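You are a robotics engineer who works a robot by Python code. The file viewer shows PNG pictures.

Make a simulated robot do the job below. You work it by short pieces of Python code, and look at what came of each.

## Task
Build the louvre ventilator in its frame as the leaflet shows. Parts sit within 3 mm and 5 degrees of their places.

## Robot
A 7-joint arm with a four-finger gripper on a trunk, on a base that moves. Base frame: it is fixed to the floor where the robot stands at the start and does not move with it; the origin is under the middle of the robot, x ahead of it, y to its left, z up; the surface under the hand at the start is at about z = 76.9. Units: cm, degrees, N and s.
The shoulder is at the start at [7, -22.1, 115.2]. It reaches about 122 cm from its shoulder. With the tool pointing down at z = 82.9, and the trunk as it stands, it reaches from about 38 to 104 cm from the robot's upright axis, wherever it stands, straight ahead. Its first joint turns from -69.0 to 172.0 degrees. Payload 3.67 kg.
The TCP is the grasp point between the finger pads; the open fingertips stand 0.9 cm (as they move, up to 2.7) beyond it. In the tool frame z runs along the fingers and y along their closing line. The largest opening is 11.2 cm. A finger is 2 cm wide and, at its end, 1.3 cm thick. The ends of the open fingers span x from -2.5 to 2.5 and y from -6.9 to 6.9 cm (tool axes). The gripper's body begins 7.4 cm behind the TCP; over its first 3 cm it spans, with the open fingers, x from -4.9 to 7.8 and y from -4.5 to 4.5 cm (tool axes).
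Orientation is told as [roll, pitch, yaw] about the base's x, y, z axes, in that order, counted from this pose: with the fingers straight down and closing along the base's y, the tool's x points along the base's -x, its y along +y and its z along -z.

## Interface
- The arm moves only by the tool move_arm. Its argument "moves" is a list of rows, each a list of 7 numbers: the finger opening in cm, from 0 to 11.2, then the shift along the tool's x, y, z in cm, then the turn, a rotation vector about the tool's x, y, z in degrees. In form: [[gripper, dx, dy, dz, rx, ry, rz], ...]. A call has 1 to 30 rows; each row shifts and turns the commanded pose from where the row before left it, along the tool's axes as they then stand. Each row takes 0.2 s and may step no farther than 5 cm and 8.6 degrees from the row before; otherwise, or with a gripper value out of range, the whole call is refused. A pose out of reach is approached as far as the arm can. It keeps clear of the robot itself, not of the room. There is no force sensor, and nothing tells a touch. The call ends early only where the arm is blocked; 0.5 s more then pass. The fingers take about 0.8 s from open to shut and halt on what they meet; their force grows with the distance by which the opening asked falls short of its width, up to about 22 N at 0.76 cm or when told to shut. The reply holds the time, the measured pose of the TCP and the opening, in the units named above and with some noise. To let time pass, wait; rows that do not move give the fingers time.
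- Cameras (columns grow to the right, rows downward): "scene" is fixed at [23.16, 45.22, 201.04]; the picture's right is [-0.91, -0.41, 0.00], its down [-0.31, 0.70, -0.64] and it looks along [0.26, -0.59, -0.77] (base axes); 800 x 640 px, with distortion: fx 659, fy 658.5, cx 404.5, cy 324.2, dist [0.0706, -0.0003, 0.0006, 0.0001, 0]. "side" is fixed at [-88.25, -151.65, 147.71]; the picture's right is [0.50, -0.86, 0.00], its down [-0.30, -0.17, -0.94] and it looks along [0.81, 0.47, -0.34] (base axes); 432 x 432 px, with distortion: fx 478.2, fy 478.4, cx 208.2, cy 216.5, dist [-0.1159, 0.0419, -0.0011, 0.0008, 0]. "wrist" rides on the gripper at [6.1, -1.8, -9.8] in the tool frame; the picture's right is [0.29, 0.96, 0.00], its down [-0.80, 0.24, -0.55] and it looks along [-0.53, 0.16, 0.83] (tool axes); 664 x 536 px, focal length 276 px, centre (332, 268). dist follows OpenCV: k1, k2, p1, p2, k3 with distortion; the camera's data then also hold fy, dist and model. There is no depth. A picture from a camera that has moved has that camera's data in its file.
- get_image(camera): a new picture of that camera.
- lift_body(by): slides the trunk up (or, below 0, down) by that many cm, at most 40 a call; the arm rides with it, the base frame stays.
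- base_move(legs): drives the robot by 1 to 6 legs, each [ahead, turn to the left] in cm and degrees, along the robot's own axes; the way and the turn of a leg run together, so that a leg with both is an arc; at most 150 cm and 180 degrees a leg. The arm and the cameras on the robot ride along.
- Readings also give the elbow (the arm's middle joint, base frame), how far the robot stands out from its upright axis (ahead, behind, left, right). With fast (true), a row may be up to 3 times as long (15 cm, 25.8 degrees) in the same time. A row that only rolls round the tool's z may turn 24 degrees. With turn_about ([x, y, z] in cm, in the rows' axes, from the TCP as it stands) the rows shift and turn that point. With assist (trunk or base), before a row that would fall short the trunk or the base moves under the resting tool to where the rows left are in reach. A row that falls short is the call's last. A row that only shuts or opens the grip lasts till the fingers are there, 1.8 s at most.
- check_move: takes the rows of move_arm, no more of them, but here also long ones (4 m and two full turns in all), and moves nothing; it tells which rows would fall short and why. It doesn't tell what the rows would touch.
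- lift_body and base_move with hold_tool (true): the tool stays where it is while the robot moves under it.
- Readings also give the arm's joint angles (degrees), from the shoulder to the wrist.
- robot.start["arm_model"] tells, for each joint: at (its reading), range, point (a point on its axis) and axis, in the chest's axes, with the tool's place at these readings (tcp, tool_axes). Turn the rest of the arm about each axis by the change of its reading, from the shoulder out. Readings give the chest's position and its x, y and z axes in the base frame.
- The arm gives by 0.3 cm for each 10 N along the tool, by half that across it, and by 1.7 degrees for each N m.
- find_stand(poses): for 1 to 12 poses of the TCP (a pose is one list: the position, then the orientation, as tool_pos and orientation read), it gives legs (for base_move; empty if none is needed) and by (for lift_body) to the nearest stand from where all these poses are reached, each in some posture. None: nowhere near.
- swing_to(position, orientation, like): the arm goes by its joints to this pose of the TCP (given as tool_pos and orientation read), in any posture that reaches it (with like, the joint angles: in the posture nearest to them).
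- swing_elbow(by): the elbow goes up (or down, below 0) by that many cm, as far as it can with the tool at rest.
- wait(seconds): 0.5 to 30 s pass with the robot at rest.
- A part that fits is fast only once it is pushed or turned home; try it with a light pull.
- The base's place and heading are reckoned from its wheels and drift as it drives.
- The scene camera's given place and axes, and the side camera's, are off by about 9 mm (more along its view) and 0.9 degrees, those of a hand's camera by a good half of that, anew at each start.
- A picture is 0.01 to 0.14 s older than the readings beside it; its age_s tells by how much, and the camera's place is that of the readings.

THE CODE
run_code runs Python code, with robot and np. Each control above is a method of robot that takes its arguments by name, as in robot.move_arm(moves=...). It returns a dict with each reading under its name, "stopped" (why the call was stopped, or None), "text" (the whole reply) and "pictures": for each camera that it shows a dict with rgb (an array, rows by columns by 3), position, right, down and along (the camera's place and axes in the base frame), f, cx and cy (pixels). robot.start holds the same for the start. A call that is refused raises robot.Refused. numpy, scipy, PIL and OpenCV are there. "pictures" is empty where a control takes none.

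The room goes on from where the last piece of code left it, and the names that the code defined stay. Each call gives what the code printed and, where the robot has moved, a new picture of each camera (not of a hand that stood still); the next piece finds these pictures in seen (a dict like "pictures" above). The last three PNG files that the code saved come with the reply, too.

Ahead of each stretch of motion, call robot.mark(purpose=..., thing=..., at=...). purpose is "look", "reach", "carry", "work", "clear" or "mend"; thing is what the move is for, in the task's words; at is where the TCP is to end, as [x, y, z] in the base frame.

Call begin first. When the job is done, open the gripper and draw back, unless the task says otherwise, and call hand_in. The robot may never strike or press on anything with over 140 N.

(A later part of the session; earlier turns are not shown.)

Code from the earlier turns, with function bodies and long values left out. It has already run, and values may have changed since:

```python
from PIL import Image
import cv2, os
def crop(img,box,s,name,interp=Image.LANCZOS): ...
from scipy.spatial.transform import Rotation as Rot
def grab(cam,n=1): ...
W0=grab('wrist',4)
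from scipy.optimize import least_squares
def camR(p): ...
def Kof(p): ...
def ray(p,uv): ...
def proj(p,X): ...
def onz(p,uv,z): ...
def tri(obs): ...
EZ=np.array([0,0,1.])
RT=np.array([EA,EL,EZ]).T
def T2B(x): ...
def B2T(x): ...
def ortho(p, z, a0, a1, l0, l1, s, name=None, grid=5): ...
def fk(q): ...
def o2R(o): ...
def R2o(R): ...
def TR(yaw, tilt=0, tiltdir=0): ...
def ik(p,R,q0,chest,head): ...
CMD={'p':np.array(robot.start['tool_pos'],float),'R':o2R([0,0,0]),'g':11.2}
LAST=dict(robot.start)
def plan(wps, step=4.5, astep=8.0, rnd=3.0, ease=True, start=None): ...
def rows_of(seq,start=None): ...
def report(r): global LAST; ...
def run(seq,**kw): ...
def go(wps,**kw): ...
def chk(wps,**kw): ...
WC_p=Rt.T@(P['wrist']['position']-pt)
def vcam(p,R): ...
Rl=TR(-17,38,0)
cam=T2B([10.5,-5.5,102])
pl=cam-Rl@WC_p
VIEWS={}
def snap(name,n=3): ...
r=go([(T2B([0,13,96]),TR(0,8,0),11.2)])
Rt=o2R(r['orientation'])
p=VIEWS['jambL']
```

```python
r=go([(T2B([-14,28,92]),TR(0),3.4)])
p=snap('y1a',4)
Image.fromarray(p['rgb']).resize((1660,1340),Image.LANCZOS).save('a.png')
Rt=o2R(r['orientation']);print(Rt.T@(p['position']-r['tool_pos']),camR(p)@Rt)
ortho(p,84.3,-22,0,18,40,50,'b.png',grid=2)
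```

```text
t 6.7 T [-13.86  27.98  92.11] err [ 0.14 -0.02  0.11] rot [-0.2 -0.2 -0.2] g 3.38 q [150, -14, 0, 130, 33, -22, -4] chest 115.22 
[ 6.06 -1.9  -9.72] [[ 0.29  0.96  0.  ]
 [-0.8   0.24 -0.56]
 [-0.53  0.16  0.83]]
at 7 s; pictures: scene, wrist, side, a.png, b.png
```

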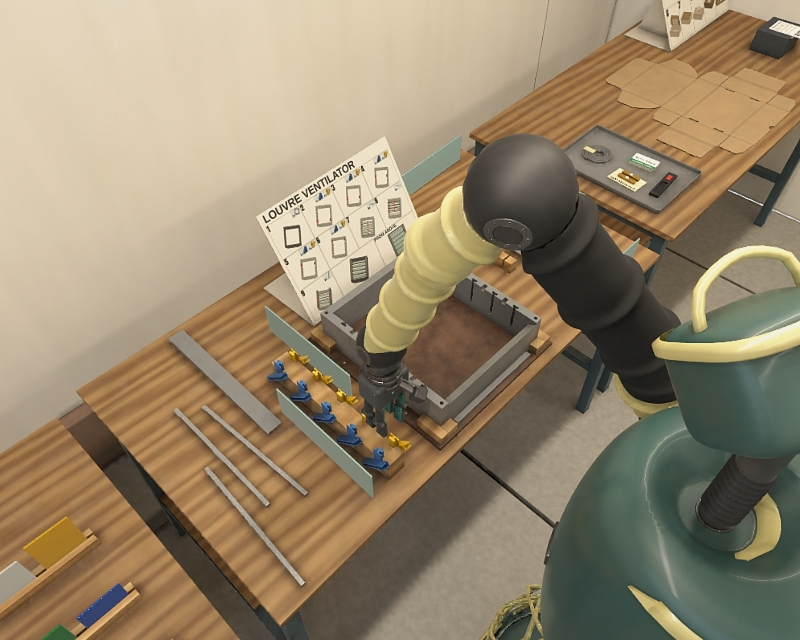

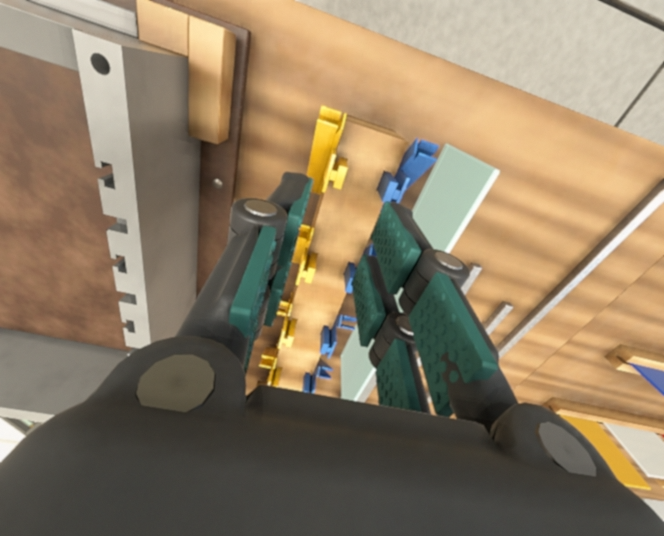

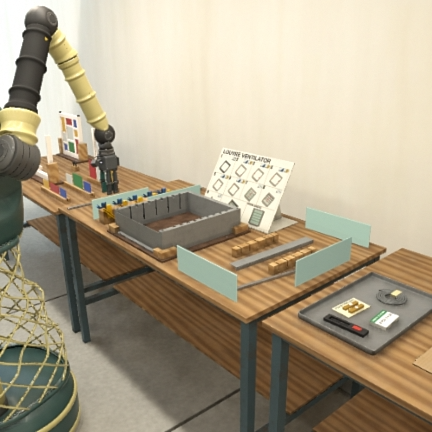

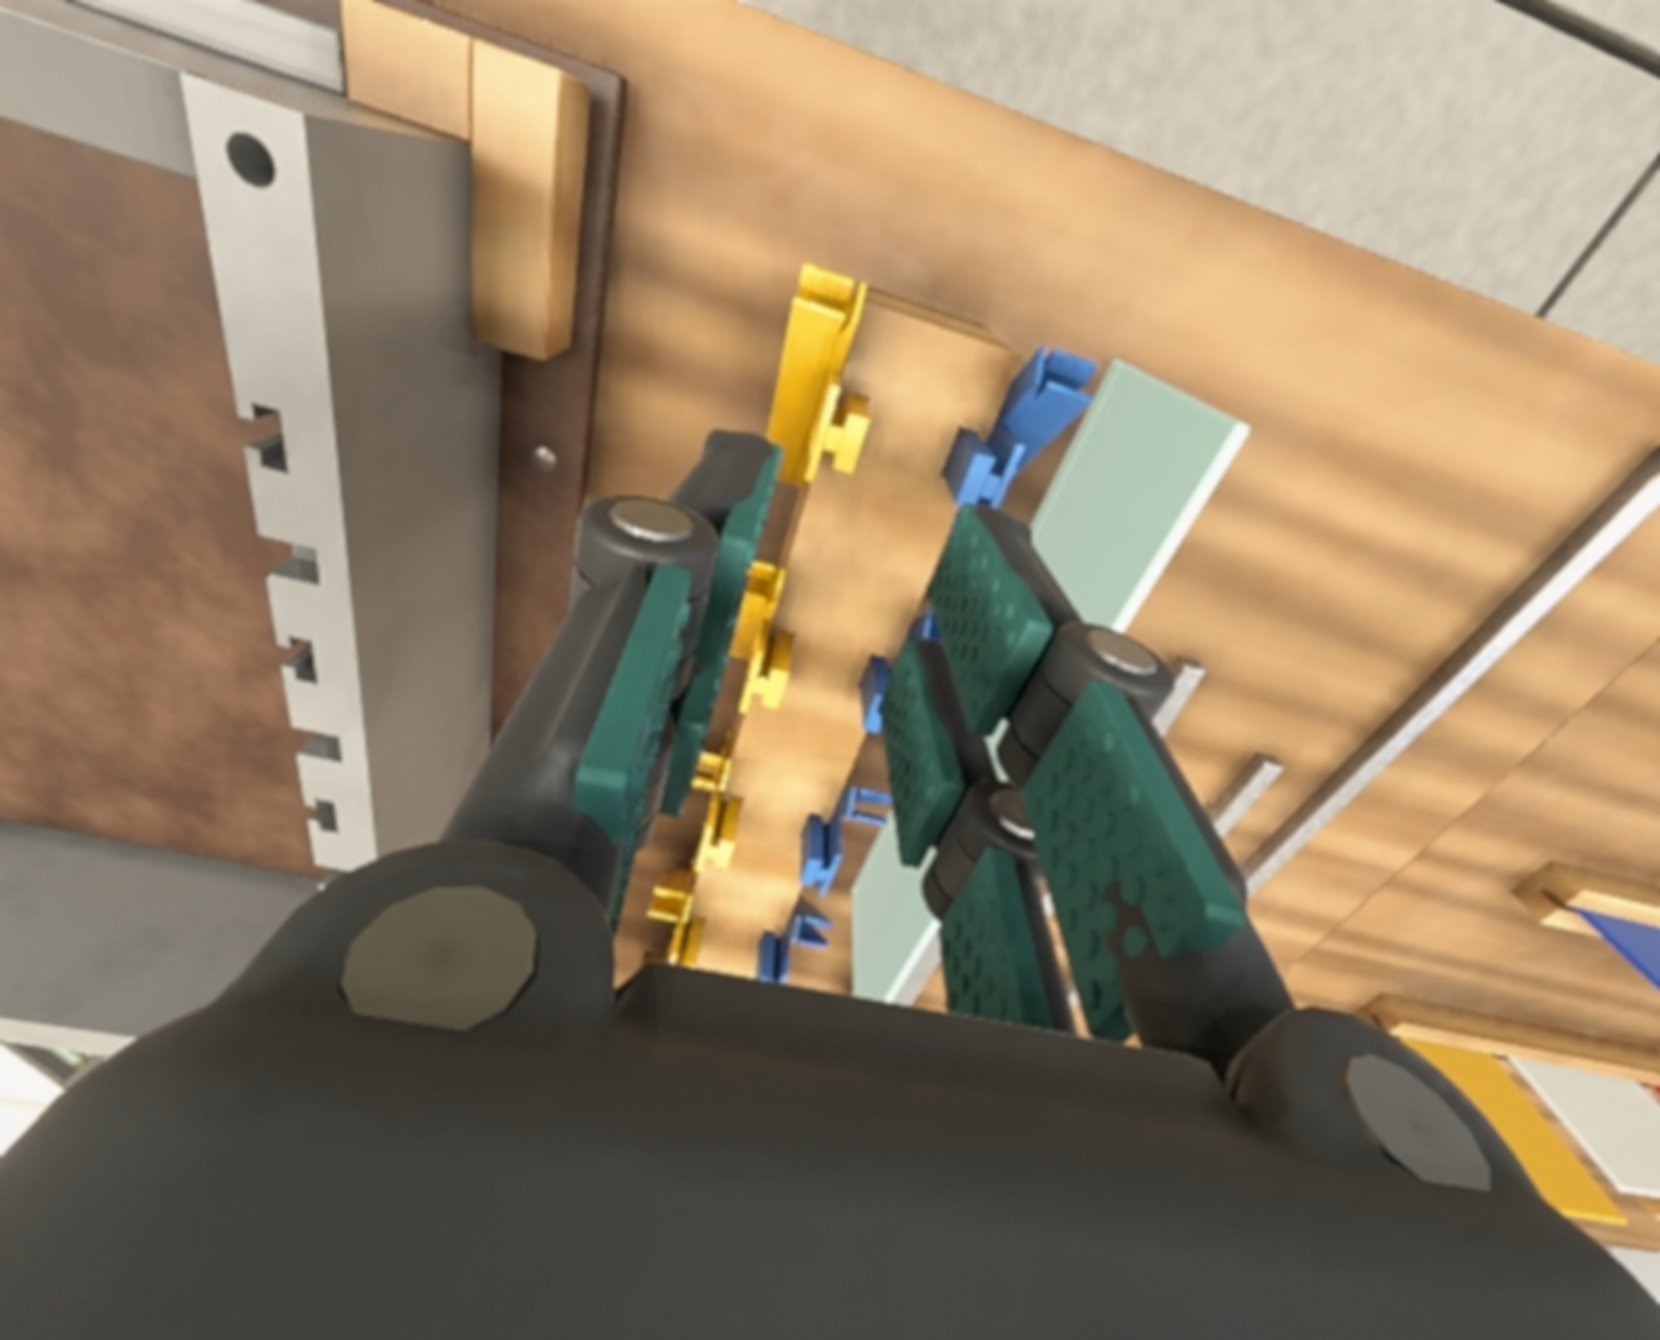

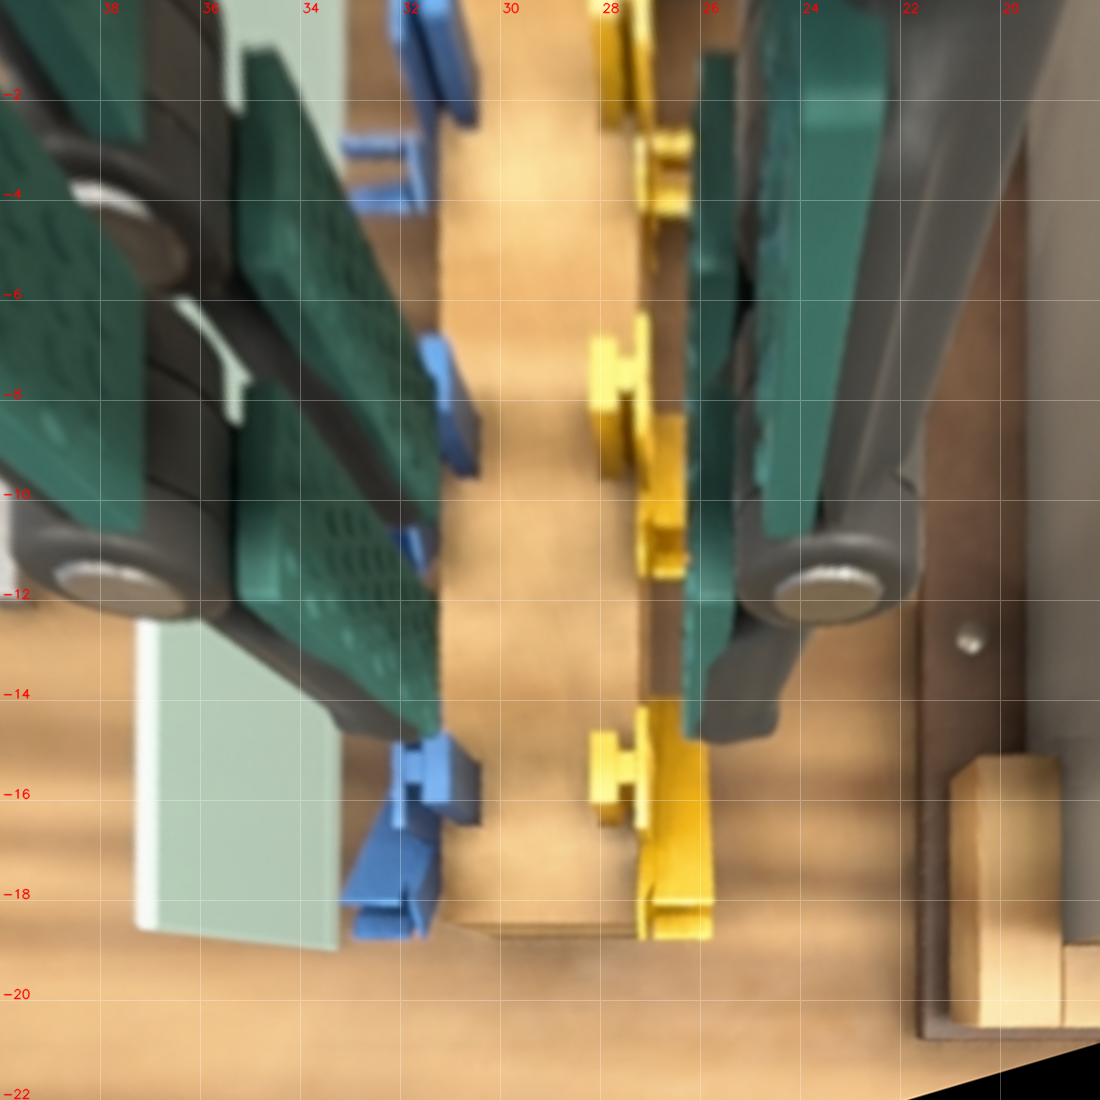

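```python
np.set_printoptions(precision=3,suppress=True,linewidth=170)
W0.update(tool_pos=np.array(robot.start['tool_pos']),ori=np.array(robot.start['orientation']),cmd=dict(p=np.array(robot.start['tool_pos']),R=o2R([0,0,0])),q=np.array(robot.start['joint angles']),g=11.21,chest=np.array(robot.start['chest position']))
VIEWS['start']=W0
for k,p in VIEWS.items():
    Rm=o2R(p['ori']);Rc=p['cmd']['R']
    a,b,_=fk(p['q'])
    print(k,'meas',Rm.T@(p['position']-p['tool_pos']),Rot.from_matrix(camR(p)@Rm).as_rotvec(degrees=True),'cmd',Rc.T@(p['position']-p['cmd']['p']),Rot.from_matrix(camR(p)@Rc).as_rotvec(degrees=True),'fk',b.T@(p['position']-a-p['chest']),Rot.from_matrix(camR(p)@b).as_rotvec(degrees=True))
a=ortho(VIEWS['y1a'],85.9,-20,20,13,19,36,grid=2)
b=ortho(VIEWS['jambL'],85.9,-20,20,13,19,36,grid=2)
c=ortho(VIEWS['start'],85.9,-20,20,13,19,36,grid=2)
d=ortho(VIEWS['start'],85.9,-20,20,-19,-13,36,grid=2)
Image.fromarray(np.hstack([a,b,c,d])).save('a.png')
```

```text
leaf meas [ 5.98  -1.706 -9.635] [ 28.754  21.626 -70.992] cmd [ 6.08  -1.774 -9.711] [ 28.704  21.537 -70.943] fk [ 5.96  -1.669 -9.632] [ 28.928  21.467 -70.92 ]
jambL meas [ 5.997 -1.736 -9.774] [ 28.962  21.427 -71.037] cmd [ 6.008 -1.56  -9.67 ] [ 28.791  21.548 -70.989] fk [ 6.065 -1.794 -9.523] [ 28.903  21.353 -71.002]
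y1a meas [ 6.056 -1.903 -9.725] [ 28.995  21.589 -70.943] cmd [ 5.956 -1.867 -9.82 ] [ 28.924  21.937 -71.045] fk [ 6.062 -1.961 -9.731] [ 28.875  21.387 -71.013]
start meas [ 6.02  -1.773 -9.653] [ 28.823  21.453 -71.053] cmd [ 6.02 -1.79 -9.65] [ 28.908  21.392 -71.077] fk [ 6.023 -1.793 -9.461] [ 28.964  21.299 -71.12 ]
at 7 s; pictures: a.png
```

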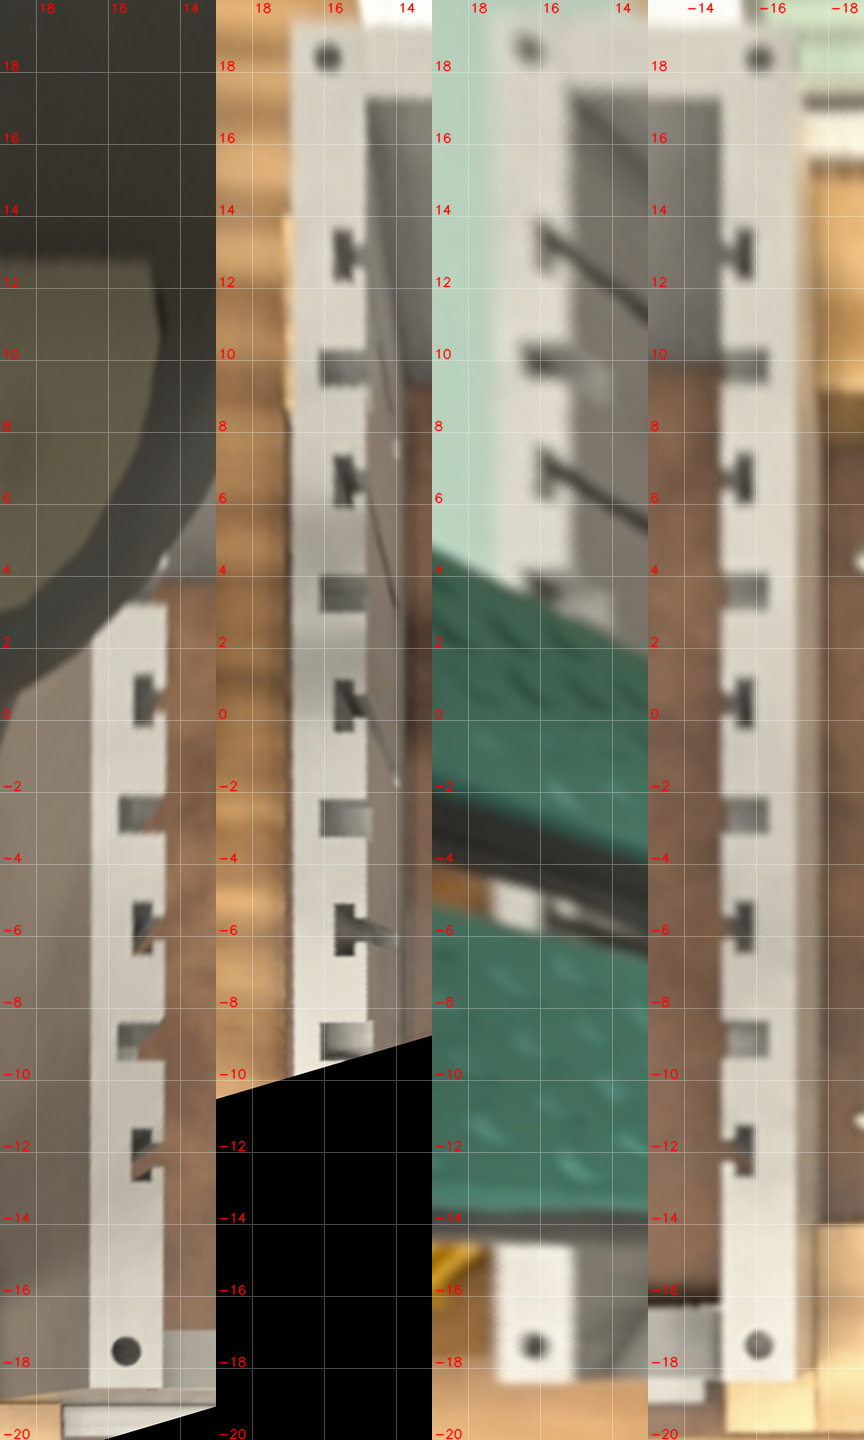

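```python
from scipy.ndimage import map_coordinates, gaussian_filter
WC_p=np.array([6.03,-1.79,-9.72]); WC_R=Rot.from_rotvec([28.88,21.52,-71.0],degrees=True).as_matrix()
HE=np.zeros(6)   # camera mount correction: shift (tool axes), rotation (deg, tool axes)
def toolpose(p):
    R=camR(p).T@WC_R; U,_,Vt=np.linalg.svd(R); R=U@Vt
    return p['position']-R@WC_p,R
def cal(p,he=None,dv=None):
    he=HE if he is None else he
    if '_tp' not in p: p['_tp']=toolpose(p)
    t,R=p['_tp']
    if dv is not None: t=t+RT@dv[:3]; R=Rot.from_rotvec(RT@dv[3:],degrees=True).as_matrix()@R
    M=WC_R@Rot.from_rotvec(he[3:],degrees=True).as_matrix().T@R.T
    return dict(position=t+R@(WC_p+he[:3]),right=M[0],down=M[1],along=M[2],f=p['f'],cx=p['cx']-PPO,cy=p['cy']-PPO,rgb=p['rgb'])
PPO=0.5
def gray(p):
    if '_g' not in p: p['_g']=p['rgb'].astype(np.float32)
    return p['_g']
def find_edges(img,uv,nrm,k=3.0,pol=0,minc=6,ch=None):
    s=np.arange(-k-1,k+1.01,0.25)
    X=uv[:,None,:]+nrm[:,None,:]*s[None,:,None]
    pr=np.stack([map_coordinates(img[...,c],[X[...,1],X[...,0]],order=1,mode='nearest') for c in range(3)],-1)
    d=(pr[:,6:]-pr[:,:-6])/1.5; sc=s[3:-3]
    if ch is not None: g=d@np.array(ch,float)
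    else: g=d.mean(-1)
    m=np.linalg.norm(d,axis=-1)/1.732 if pol is None else np.where(np.array(pol).reshape(-1,1)==0,np.linalg.norm(d,axis=-1)/1.732,g*np.array(pol).reshape(-1,1))
    j=m.argmax(1); mx=m.max(1); off=np.zeros(len(uv))
    for i in range(len(uv)):
        w=np.clip(m[i]-0.6*mx[i],0,None); lo=j[i];hi=j[i]
        while lo>0 and w[lo-1]>0: lo-=1
        while hi<len(sc)-1 and w[hi+1]>0: hi+=1
        off[i]=(w[lo:hi+1]*sc[lo:hi+1]).sum()/max(w[lo:hi+1].sum(),1e-9)
    ok=(mx>minc)&(j>0)&(j<len(sc)-1)&(uv[:,0]>3)&(uv[:,0]<img.shape[1]-4)&(uv[:,1]>3)&(uv[:,1]<img.shape[0]-4)
    return off,ok
FP=dict(a0=0.45,l0=-0.05,z0=85.9,yaw=0.,w=14.7,jw=2.05,pitch=6.25,hw=1.42,hd=0.53,lip=0.32,nw=0.65,bw=1.03,bd=1.3,ha=17.9,hl=1.05,hr=0.4,end=18.9,ra=16.85)
def F2T(X,F=None):
    F=F or FP; c,s=np.cos(np.radians(F['yaw'])),np.sin(np.radians(F['yaw']))
    X=np.array(X,float); return np.stack([F['a0']+c*X[...,0]-s*X[...,1],F['l0']+s*X[...,0]+c*X[...,1],F['z0']+X[...,2]],-1)
def T2F(X,F=None):
    F=F or FP; c,s=np.cos(np.radians(F['yaw'])),np.sin(np.radians(F['yaw']))
    X=np.array(X,float)-[F['a0'],F['l0'],F['z0']]; return np.stack([c*X[...,0]+s*X[...,1],-s*X[...,0]+c*X[...,1],X[...,2]],-1)
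def frame_pts(F):
    # points (frame coords), normal pointing into the bright top face, polarity, tag
    P_=[];N=[];Po=[]
    def seg(p0,p1,n,k,pol=1,m=.18):
        for t in np.linspace(m,1-m,k):
            P_.append((p0[0]+(p1[0]-p0[0])*t,sg*(p0[1]+(p1[1]-p0[1])*t),0));N.append((n[0],sg*n[1],0));Po.append(pol)
    w=F['w']
    for sg in (1,-1):
        seg((-F['end'],w+F['jw']),(F['end'],w+F['jw']),(0,-1),60,1,.02)
        seg((-F['end'],w),(-2*F['pitch']-.7,w),(0,1),8,1,.35)
        seg((2*F['pitch']+.7,w),(F['ra'],w),(0,1),6)
        for i in range(-2,3):
            a=i*F['pitch'];h=F['hw']/2;y0=w+F['lip'];y1=y0+F['hd']
            seg((a-h,y1),(a+h,y1),(0,1),6)
            seg((a-h,y0),(a-h,y1),(-1,0),3,1,.4);seg((a+h,y0),(a+h,y1),(1,0),3,1,.4)
            if i<2:
                b=a+F['pitch']/2;h=F['bw']/2;y1=w+F['bd']
                seg((b-h,y1),(b+h,y1),(0,1),4,1,.25);seg((b-h,w+.4),(b-h,y1),(-1,0),3,1,.25);seg((b+h,w+.4),(b+h,y1),(1,0),3,1,.25)
                seg((a+.8,w),(b-.7,w),(0,1),3);seg((b+.7,w),(a+F['pitch']-.8,w),(0,1),3)
        for e in (1,-1):
            for t in np.linspace(0,2*np.pi,13)[:-1]:
                P_.append((e*F['ha']+F['hr']*np.cos(t),sg*(w+F['hl']+F['hr']*np.sin(t)),0));N.append((np.cos(t),sg*np.sin(t),0));Po.append(1)
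    return np.array(P_),np.array(N),np.array(Po)
def measure(c,X,Nn,pol,k=3,minc=6,ch=None):
    # X,Nn base coords
    uv=proj(c,X); 
    T_=np.cross(Nn,EZ) if Nn.ndim==2 else None
    t=proj(c,X+0.01*T_)-uv; n2=proj(c,X+0.01*Nn)-uv
    n=np.c_[-t[:,1],t[:,0]]; n/=np.linalg.norm(n,axis=1,keepdims=True); n*=np.sign((n*n2).sum(1))[:,None]
    off,ok=find_edges(c['rgb'].astype(np.float32),uv,n,k,pol,minc,ch)
    return uv+n*off[:,None],n,ok
USE={'start':lambda X:(X[:,1]<0)|(X[:,0]>5.5)|(X[:,0]<-16),'jambL':lambda X:(X[:,1]>0),'y1a':lambda X:(X[:,1]>0)&(X[:,0]<1.5)}
def bundle(keys,free,fithe=True,sv=(0.03,0.04),its=(4,2.5,1.5),hep=(0.4,0.5),quiet=False):
    global HE
    DV={k:np.zeros(6) for k in keys}
    for kk in its:
        Xf,Nf,Po=frame_pts(FP);M={}
        for k in keys:
            sel=np.where(USE[k](Xf))[0]
            uv,n,ok=measure(cal(VIEWS[k],HE,DV[k]),T2B(F2T(Xf[sel])),Nf[sel]@RT.T,Po[sel],kk)
            M[k]=(sel[ok],uv[ok],n[ok])
        def unpack(x):
            F=dict(FP);F.update(zip(free,x[:len(free)]));he=x[len(free):len(free)+6] if fithe else HE
            return F,he,x[len(free)+6:].reshape(-1,6)
        def f(x,split=False):
            F,he,dv=unpack(x);X=T2B(F2T(frame_pts(F)[0],F));res=[]
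            for i,k in enumerate(keys):
                sel,uv,n=M[k];e=((proj(cal(VIEWS[k],he,dv[i]),X[sel])-uv)*n).sum(1)
                res.append(e if split else np.sign(e)*np.sqrt(np.log1p((e/.3)**2))*.6)
            if split: return res
            res+=[x[len(free):len(free)+3]/hep[0],x[len(free)+3:len(free)+6]/hep[1],(dv[:,:3]/sv[0]).ravel(),(dv[:,3:]/sv[1]).ravel()]
            return np.concatenate(res+EXTRA(F,he))
        x0=np.r_[[FP[k] for k in free],HE,np.concatenate([DV[k] for k in keys])]
        s=least_squares(f,x0,x_scale=0.1)
        F,he,dv=unpack(s.x);FP.update(F);HE=np.array(he);DV=dict(zip(keys,dv))
    sd=np.sqrt(np.diag(np.linalg.pinv(s.jac.T@s.jac)))
    print({k:(round(FP[k],3),round(sd[i],3)) for i,k in enumerate(free)});print('HE',HE,sd[len(free):len(free)+6])
    if not quiet:
        for k,e in zip(keys,f(s.x,True)): print(k,len(e),'med|e|',np.round(np.median(np.abs(e)),3),DV[k])
    return DV
EXTRA=lambda F,he:[]
DV=bundle(['start','jambL','y1a'],['a0','l0','z0','yaw','w','jw','pitch','hw','hd','bw','bd','ha','hl','hr'],its=(6,4,2.5,1.5))
```

```text
{'a0': (np.float64(0.611), np.float64(0.219)), 'l0': (np.float64(-0.668), np.float64(0.236)), 'z0': (np.float64(86.587), np.float64(0.326)), 'yaw': (np.float64(0.407), np.float64(0.114)), 'w': (np.float64(14.844), np.float64(0.031)), 'jw': (np.float64(2.029), np.float64(0.007)), 'pitch': (np.float64(6.147), np.float64(0.012)), 'hw': (np.float64(1.409), np.float64(0.013)), 'hd': (np.float64(0.563), np.float64(0.007)), 'bw': (np.float64(1.016), np.float64(0.014)), 'bd': (np.float64(1.287), np.float64(0.009)), 'ha': (np.float64(17.653), np.float64(0.034)), 'hl': (np.float64(1.024), np.float64(0.012)), 'hr': (np.float64(0.379), np.float64(0.009))}
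HE [-0.43  -0.563 -0.43   0.269  0.39  -0.351] [0.246 0.254 0.304 0.081 0.051 0.115]
start 303 med|e| 0.116 [ 0.009  0.002 -0.     0.003 -0.011  0.011]
jambL 165 med|e| 0.107 [-0.019 -0.015  0.016 -0.003  0.004 -0.011]
y1a 121 med|e| 0.084 [ 0.01   0.013 -0.016  0.005  0.011  0.003]
at 7 s; pictures: none, as the robot has not moved
```

```python
def tcam(he=None):
    he=HE if he is None else he
    M=WC_R@Rot.from_rotvec(he[3:],degrees=True).as_matrix().T
    return dict(position=WC_p+he[:3],right=M[0],down=M[1],along=M[2],f=275.9,cx=331.5,cy=267.5)
def zoom(img,box,s,pts=(),lines=(),name=None,gam=1.0,ticks=True,col=(255,0,0)):
    x0,y0,x1,y1=[int(v) for v in box]
    im=np.array(Image.fromarray(img).crop((x0,y0,x1,y1)).resize((int((x1-x0)*s),int((y1-y0)*s)),Image.BICUBIC))
    if gam!=1: im=(255*(im/255.)**gam).astype(np.uint8)
    tf=lambda u:(int(round(((u[0]-x0+.5)*s-.5)*16)),int(round(((u[1]-y0+.5)*s-.5)*16)))
    for u in pts: cv2.circle(im,tf(u),3*16,col,1,cv2.LINE_AA,4)
    for L in lines:
        for u,v in zip(L[:-1],L[1:]): cv2.line(im,tf(u),tf(v),col,1,cv2.LINE_AA,4)
    if ticks:
        for x in range((x0+9)//10*10,x1,10):
            X=int((x-x0+.5)*s);cv2.line(im,(X,0),(X,6),(0,255,255),1);cv2.putText(im,str(x),(X-12,18),0,.38,(0,255,255),1,cv2.LINE_AA)
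        for y in range((y0+9)//10*10,y1,10):
            Y=int((y-y0+.5)*s);cv2.line(im,(0,Y),(6,Y),(0,255,255),1);cv2.putText(im,str(y),(8,Y+4),0,.38,(0,255,255),1,cv2.LINE_AA)
    if name: Image.fromarray(im).save(name)
    return im
pts=[(x,y,0.9) for x in(2.5,.5,-.5,-2.5) for y in (5.6,-5.6)]
u=proj(tcam(),pts);u0=proj(tcam(np.zeros(6)),pts)
print(np.c_[pts,u,u0])
img=VIEWS['leaf']['rgb']
zoom(img,(100,140,230,310),8,u,name='a.png',gam=.6)
zoom(img,(410,230,570,410),8,u,name='b.png',gam=.6)
```

```text
[[  2.5     5.6     0.9   484.456 230.965 472.278 237.333]
 [  2.5    -5.6     0.9   225.468 150.792 204.334 158.57 ]
 [  0.5     5.6     0.9   459.973 267.329 448.456 273.755]
 [  0.5    -5.6     0.9   220.992 200.19  202.19  208.297]
 [ -0.5     5.6     0.9   449.136 283.423 437.952 289.814]
 [ -0.5    -5.6     0.9   219.049 221.632 201.264 229.775]
 [ -2.5     5.6     0.9   429.775 312.179 419.246 318.414]
 [ -2.5    -5.6     0.9   215.634 259.316 199.643 267.368]]
at 7 s; pictures: a.png, b.png
```

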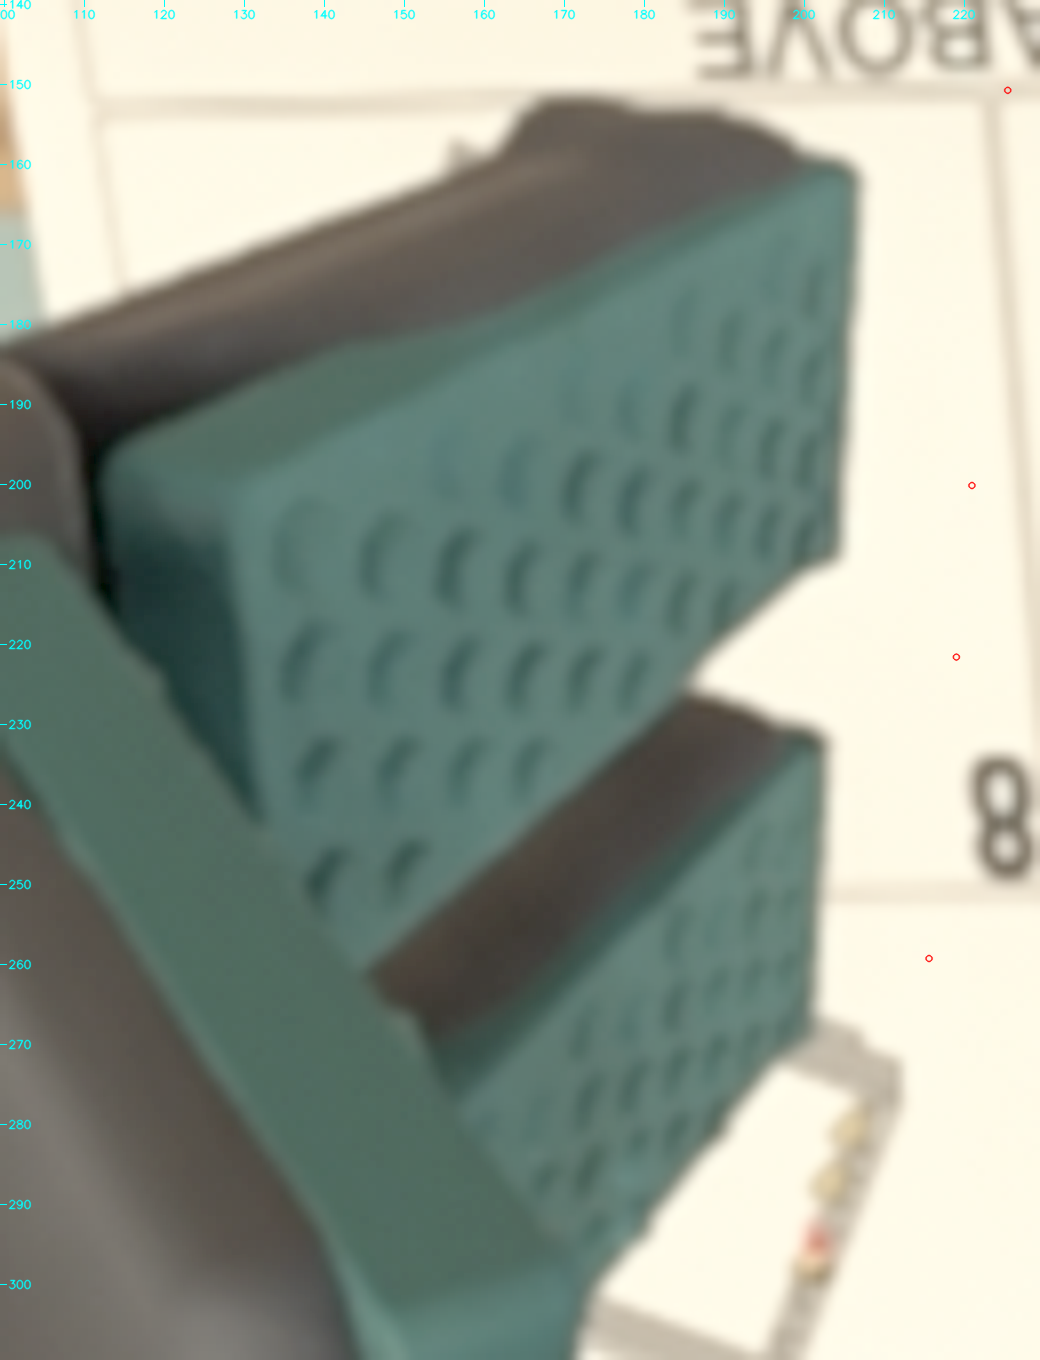

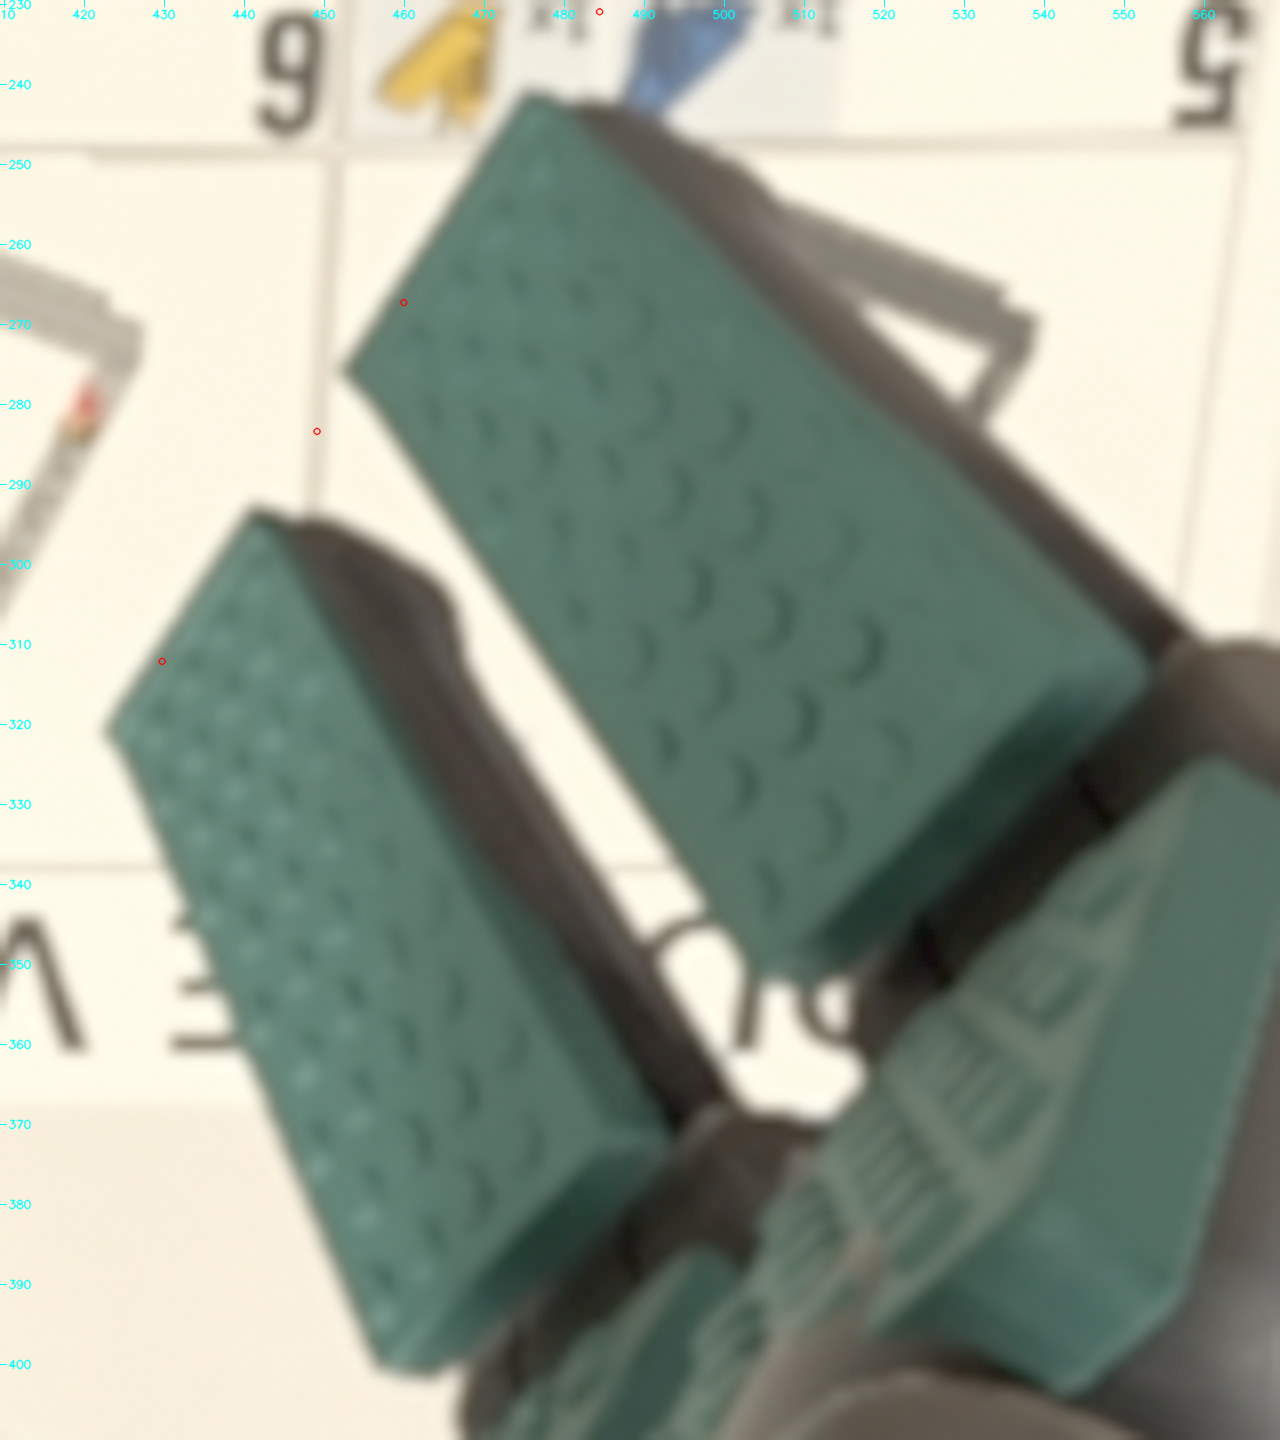

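```python
FT=np.array([(475.3,240.8),(207,160.3),(452.3,275.8),(204.3,209),(441.2,292.8),(203,230.8),(422.5,320.8),(201.2,268.3)])
FX=np.array([(x,y,0.9) for x in(2.48,.52,-.52,-2.48) for y in (5.6,-5.6)])
EXTRA=lambda F,he:[(proj(tcam(he),FX)-FT).ravel()/0.8]
DV=bundle(['start','jambL','y1a'],['a0','l0','z0','yaw','w','jw','pitch','hw','hd','bw','bd','ha','hl','hr'],its=(4,2.5,1.5))
print(proj(tcam(),FX)-FT)
img=VIEWS['y1a']['rgb']
u=proj(tcam(),[(x,y,2.6) for x in(2.48,.52,-.52,-2.48) for y in (1.69,-1.69)])
zoom(img,(255,95,455,350),6,u,name='a.png',gam=.8)
zoom(img,(300,95,450,215),10,name='b.png',gam=1.5)
```

```text
{'a0': (np.float64(0.278), np.float64(0.035)), 'l0': (np.float64(-0.303), np.float64(0.025)), 'z0': (np.float64(86.025), np.float64(0.041)), 'yaw': (np.float64(0.24), np.float64(0.054)), 'w': (np.float64(14.899), np.float64(0.015)), 'jw': (np.float64(2.033), np.float64(0.007)), 'pitch': (np.float64(6.164), np.float64(0.01)), 'hw': (np.float64(1.402), np.float64(0.014)), 'hd': (np.float64(0.565), np.float64(0.007)), 'bw': (np.float64(1.012), np.float64(0.015)), 'bd': (np.float64(1.289), np.float64(0.009)), 'ha': (np.float64(17.702), np.float64(0.026)), 'hl': (np.float64(1.031), np.float64(0.013)), 'hr': (np.float64(0.374), np.float64(0.009))}
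HE [-0.078 -0.095  0.077  0.257  0.344 -0.195] [0.018 0.02  0.025 0.067 0.052 0.056]
start 302 med|e| 0.121 [ 0.037  0.008  0.008  0.01  -0.024  0.004]
jambL 165 med|e| 0.113 [-0.059 -0.054  0.021 -0.015  0.013 -0.023]
y1a 120 med|e| 0.083 [ 0.022  0.045 -0.029  0.016  0.015  0.017]
[[ 0.548 -0.653]
 [ 0.166 -0.356]
 [-0.293  0.186]
 [ 0.202 -0.07 ]
 [-0.355 -0.036]
 [ 0.279  0.6  ]
 [-0.39   0.128]
 [ 0.063  0.174]]
at 7 s; pictures: a.png, b.png
```

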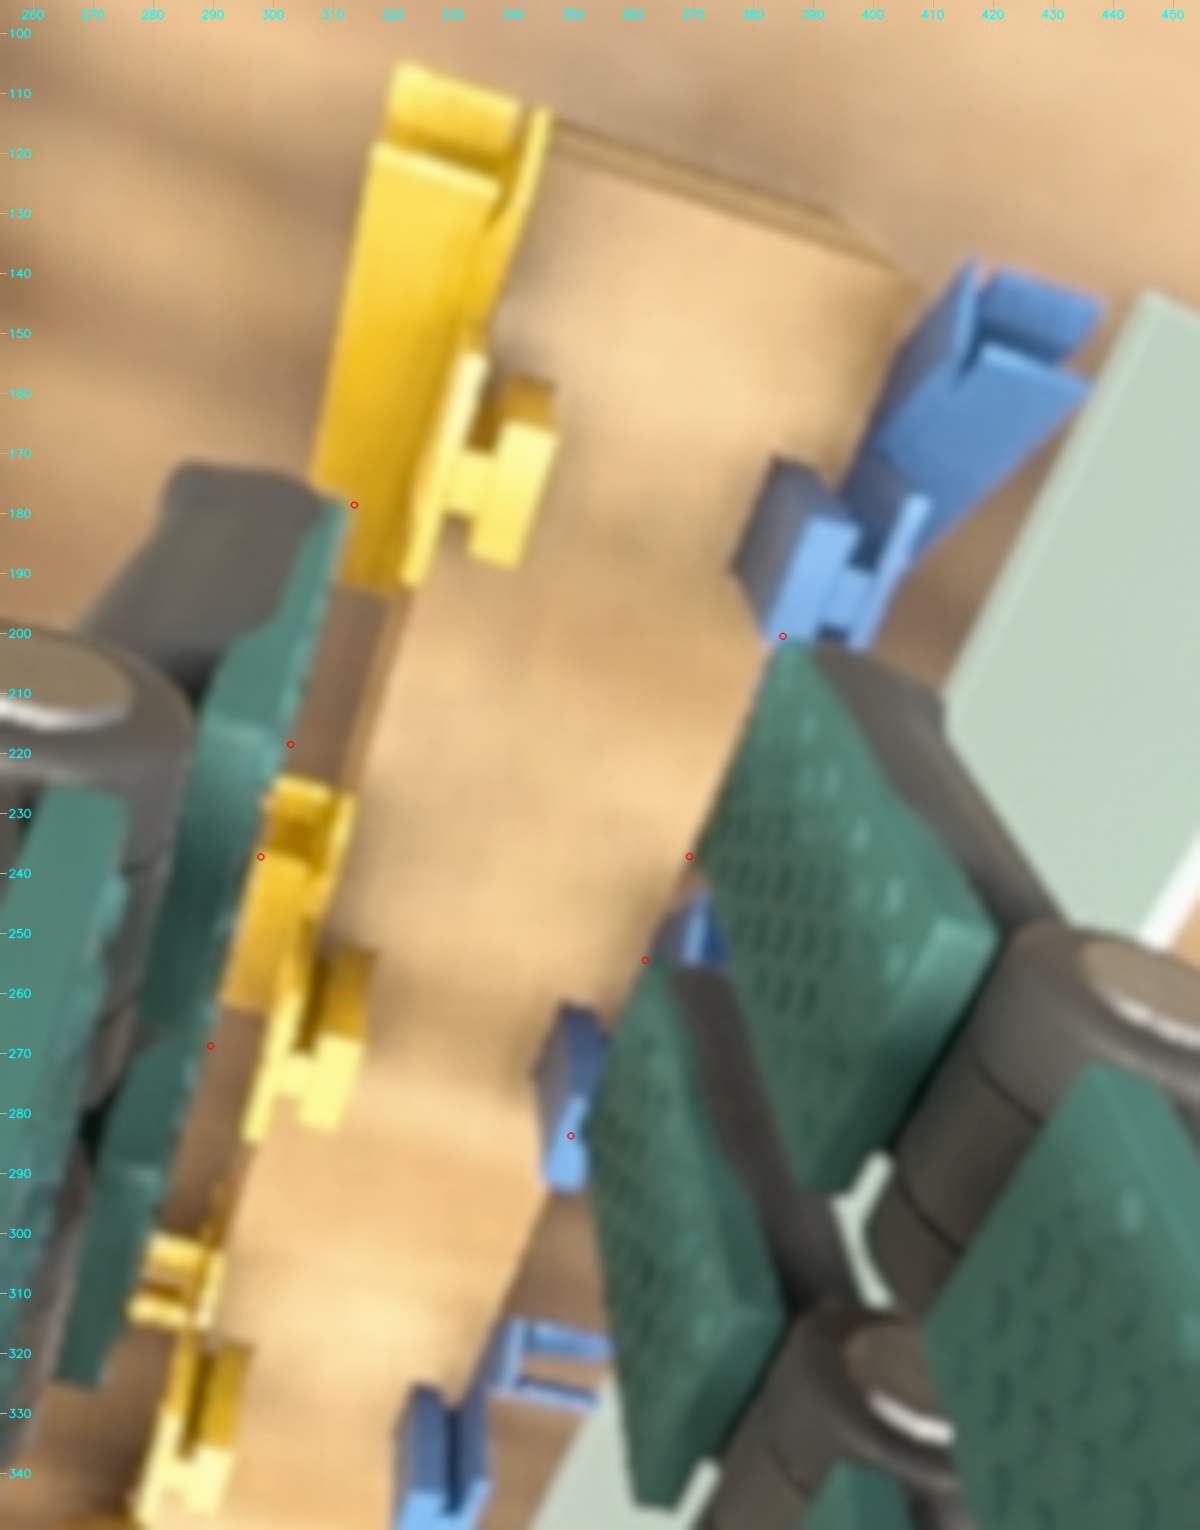

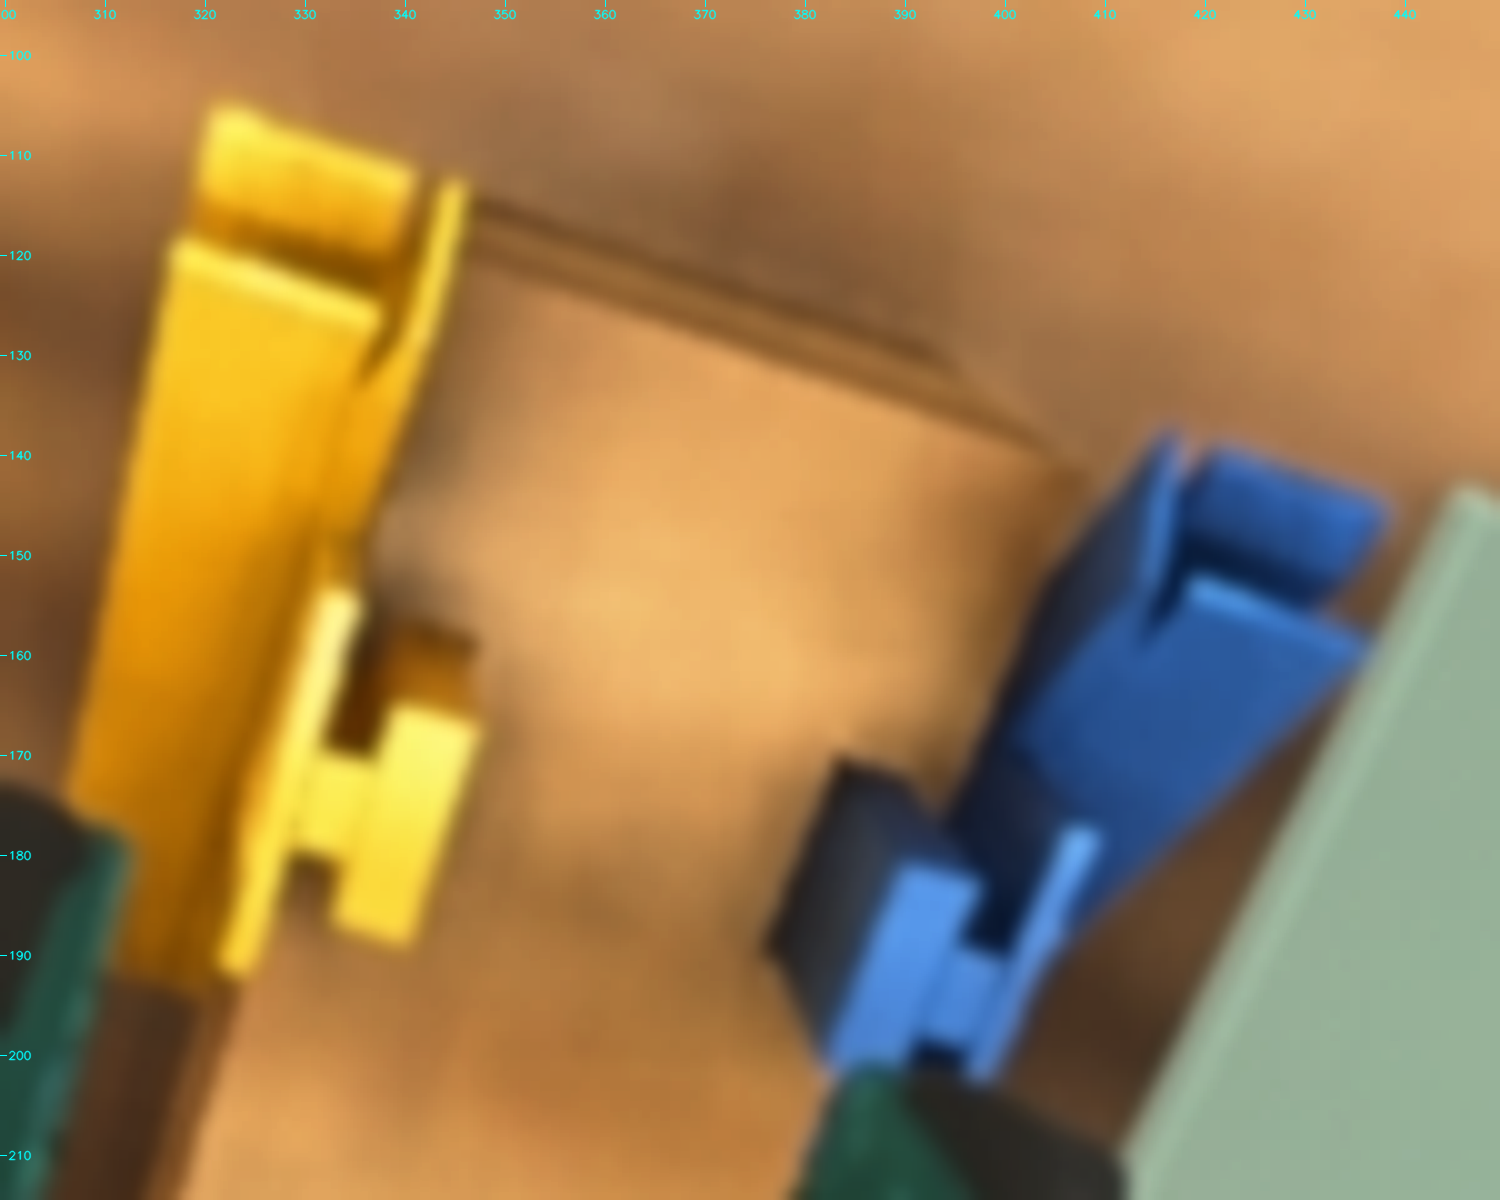

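```python
cA=cal(VIEWS['jambL'],HE,DV['jambL']);cB=cal(VIEWS['y1a'],HE,DV['y1a'])
for nm,a,b in [('plate near',(598.3,95.8),(303,261)),('plate far',(568.3,135.2),(296.5,284.5)),('head near',(606.1,109.2),(315,268)),('head far',(586.4,133.3),(310.5,283)),
  ('lowlip free',(596.8,43.1),(300.5,223.7)),('chan bottom root',(501,143),(301,263.5)),('blue2 head near foot',(614,115.6),(348.5,261.5)),('blue2 head far foot',(596.6,135.3),(343.5,274)),('blue2 head far top',(620,145.5),(345,292.5))]:
    X,e=tri([(cA,a),(cB,b)]);print(nm,B2T(X),e)
z=84.4
a=ortho(cA,z,-20,4,24,34,56,grid=1);b=ortho(cB,z,-20,4,24,34,56,grid=1)
Image.fromarray(np.hstack([a,b])).save('a.png')
```

```text
plate near [-8.717 27.065 84.254] [array([0.2, 0.7]), array([-0.3, -0.5])]
plate far [-6.413 27.115 84.293] [array([-0., -0.]), array([0., 0.])]
head near [-8.321 28.118 84.239] [array([-0., -0.]), array([0., 0.])]
head far [-6.857 28.143 84.265] [array([-0. , -0.1]), array([0. , 0.1])]
lowlip free [-10.87   26.109  82.435] [array([0.5, 3.4]), array([-1.1, -2.3])]
chan bottom root [-3.798 27.386 77.231] [array([-0.1, -0.2]), array([0.1, 0.2])]
blue2 head near foot [-8.279 30.922 81.915] [array([0.1, 0.2]), array([-0.1, -0.2])]
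blue2 head far foot [-6.909 30.929 81.895] [array([0. , 0.1]), array([-0.1, -0.1])]
blue2 head far top [-6.86  30.966 84.293] [array([0.5, 1.2]), array([-0.4, -1. ])]
at 7 s; pictures: a.png
```

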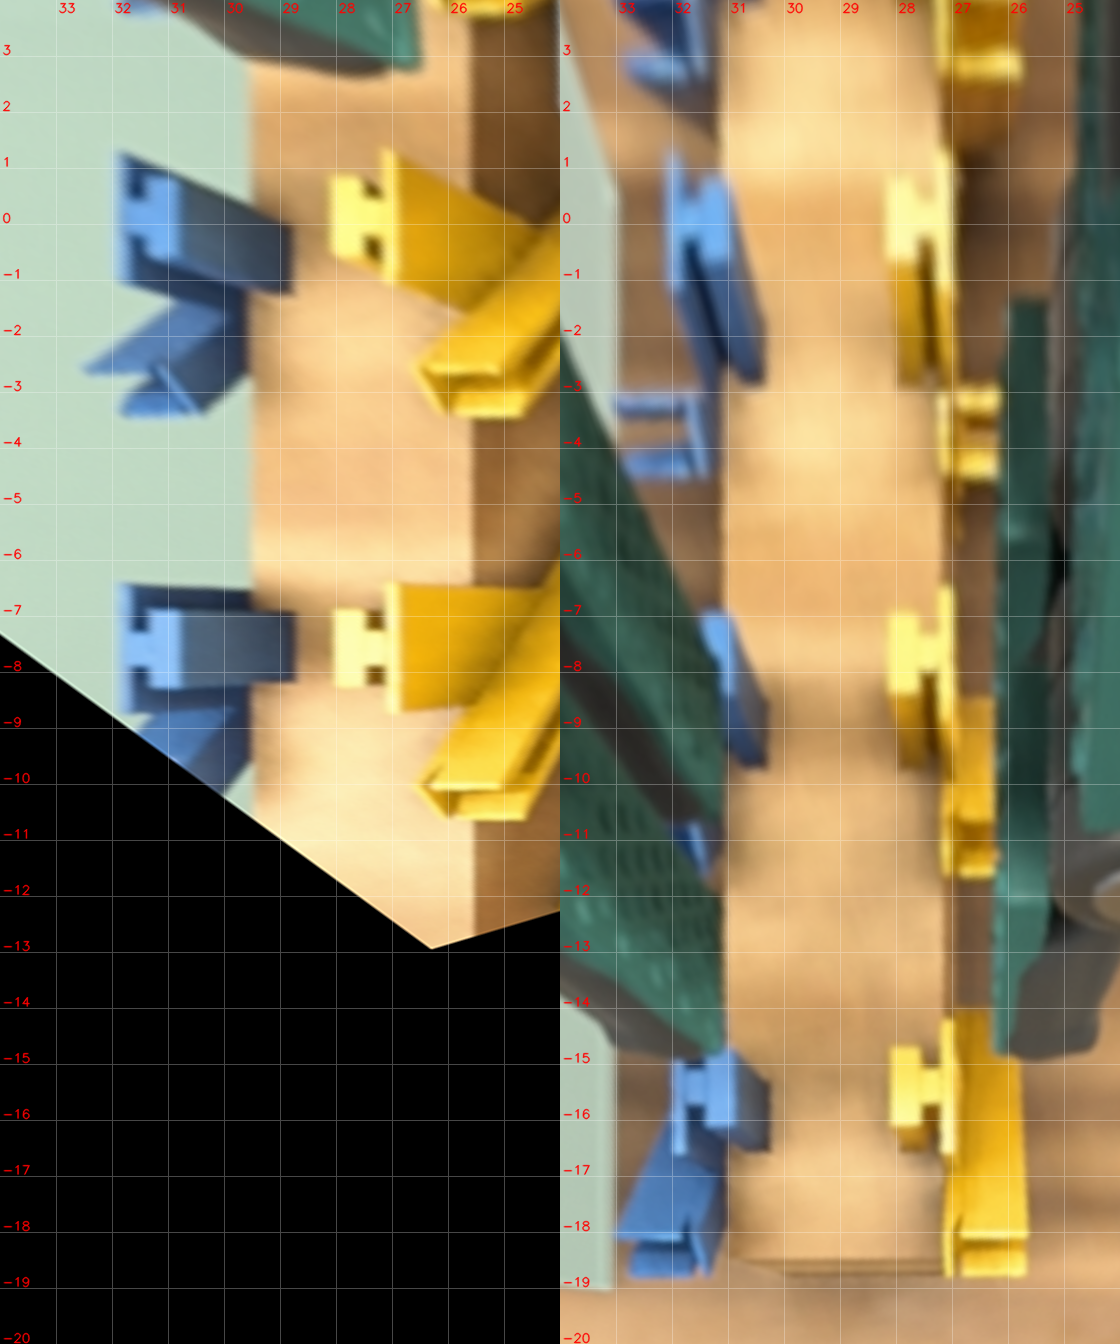

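```python
def pose(p=None):
    p=p or grab('wrist'); t,R=toolpose(p); return t,R
def perr(p):
    t,R=toolpose(p); return (t-p['cmd']['p'])@RT, Rot.from_matrix(R@p['cmd']['R'].T).as_rotvec(degrees=True)@RT
for k,p in VIEWS.items(): print(k,perr(p))
YAW=0.3
tgt=T2B([-15.42+1.5,27.55,85.5])
robot.mark(purpose='reach',thing='yellow clip',at=tgt.tolist())
r=go([(tgt+[0,0,3],TR(YAW),2.5),(tgt,TR(YAW),2.5)],step=2.5)
p=snap('y1b',4);print(perr(p))
zoom(p['rgb'],(230,80,450,330),6,name='a.png')
```

```text
leaf (array([-0.036,  0.013, -0.056]), array([-0.121,  0.119, -0.048]))
jambL (array([ 0.025,  0.215, -0.052]), array([-0.082,  0.027, -0.015]))
y1a (array([ 0.133, -0.121,  0.129]), array([-0.163, -0.322, -0.158]))
start (array([-0.009,  0.012, -0.076]), array([ 0.068,  0.119, -0.034]))
t 8.0 T [-13.859  27.63   85.42 ] err [ 0.061  0.08  -0.08 ] rot [-0.199 -0.101  0.1  ] g 2.51 q [142, -11, 1, 130, 34, -14, -6] chest 115.23 
(array([ 0.06 ,  0.021, -0.04 ]), array([-0.091, -0.218,  0.003]))
at 8 s; pictures: scene, wrist, side, a.png
```

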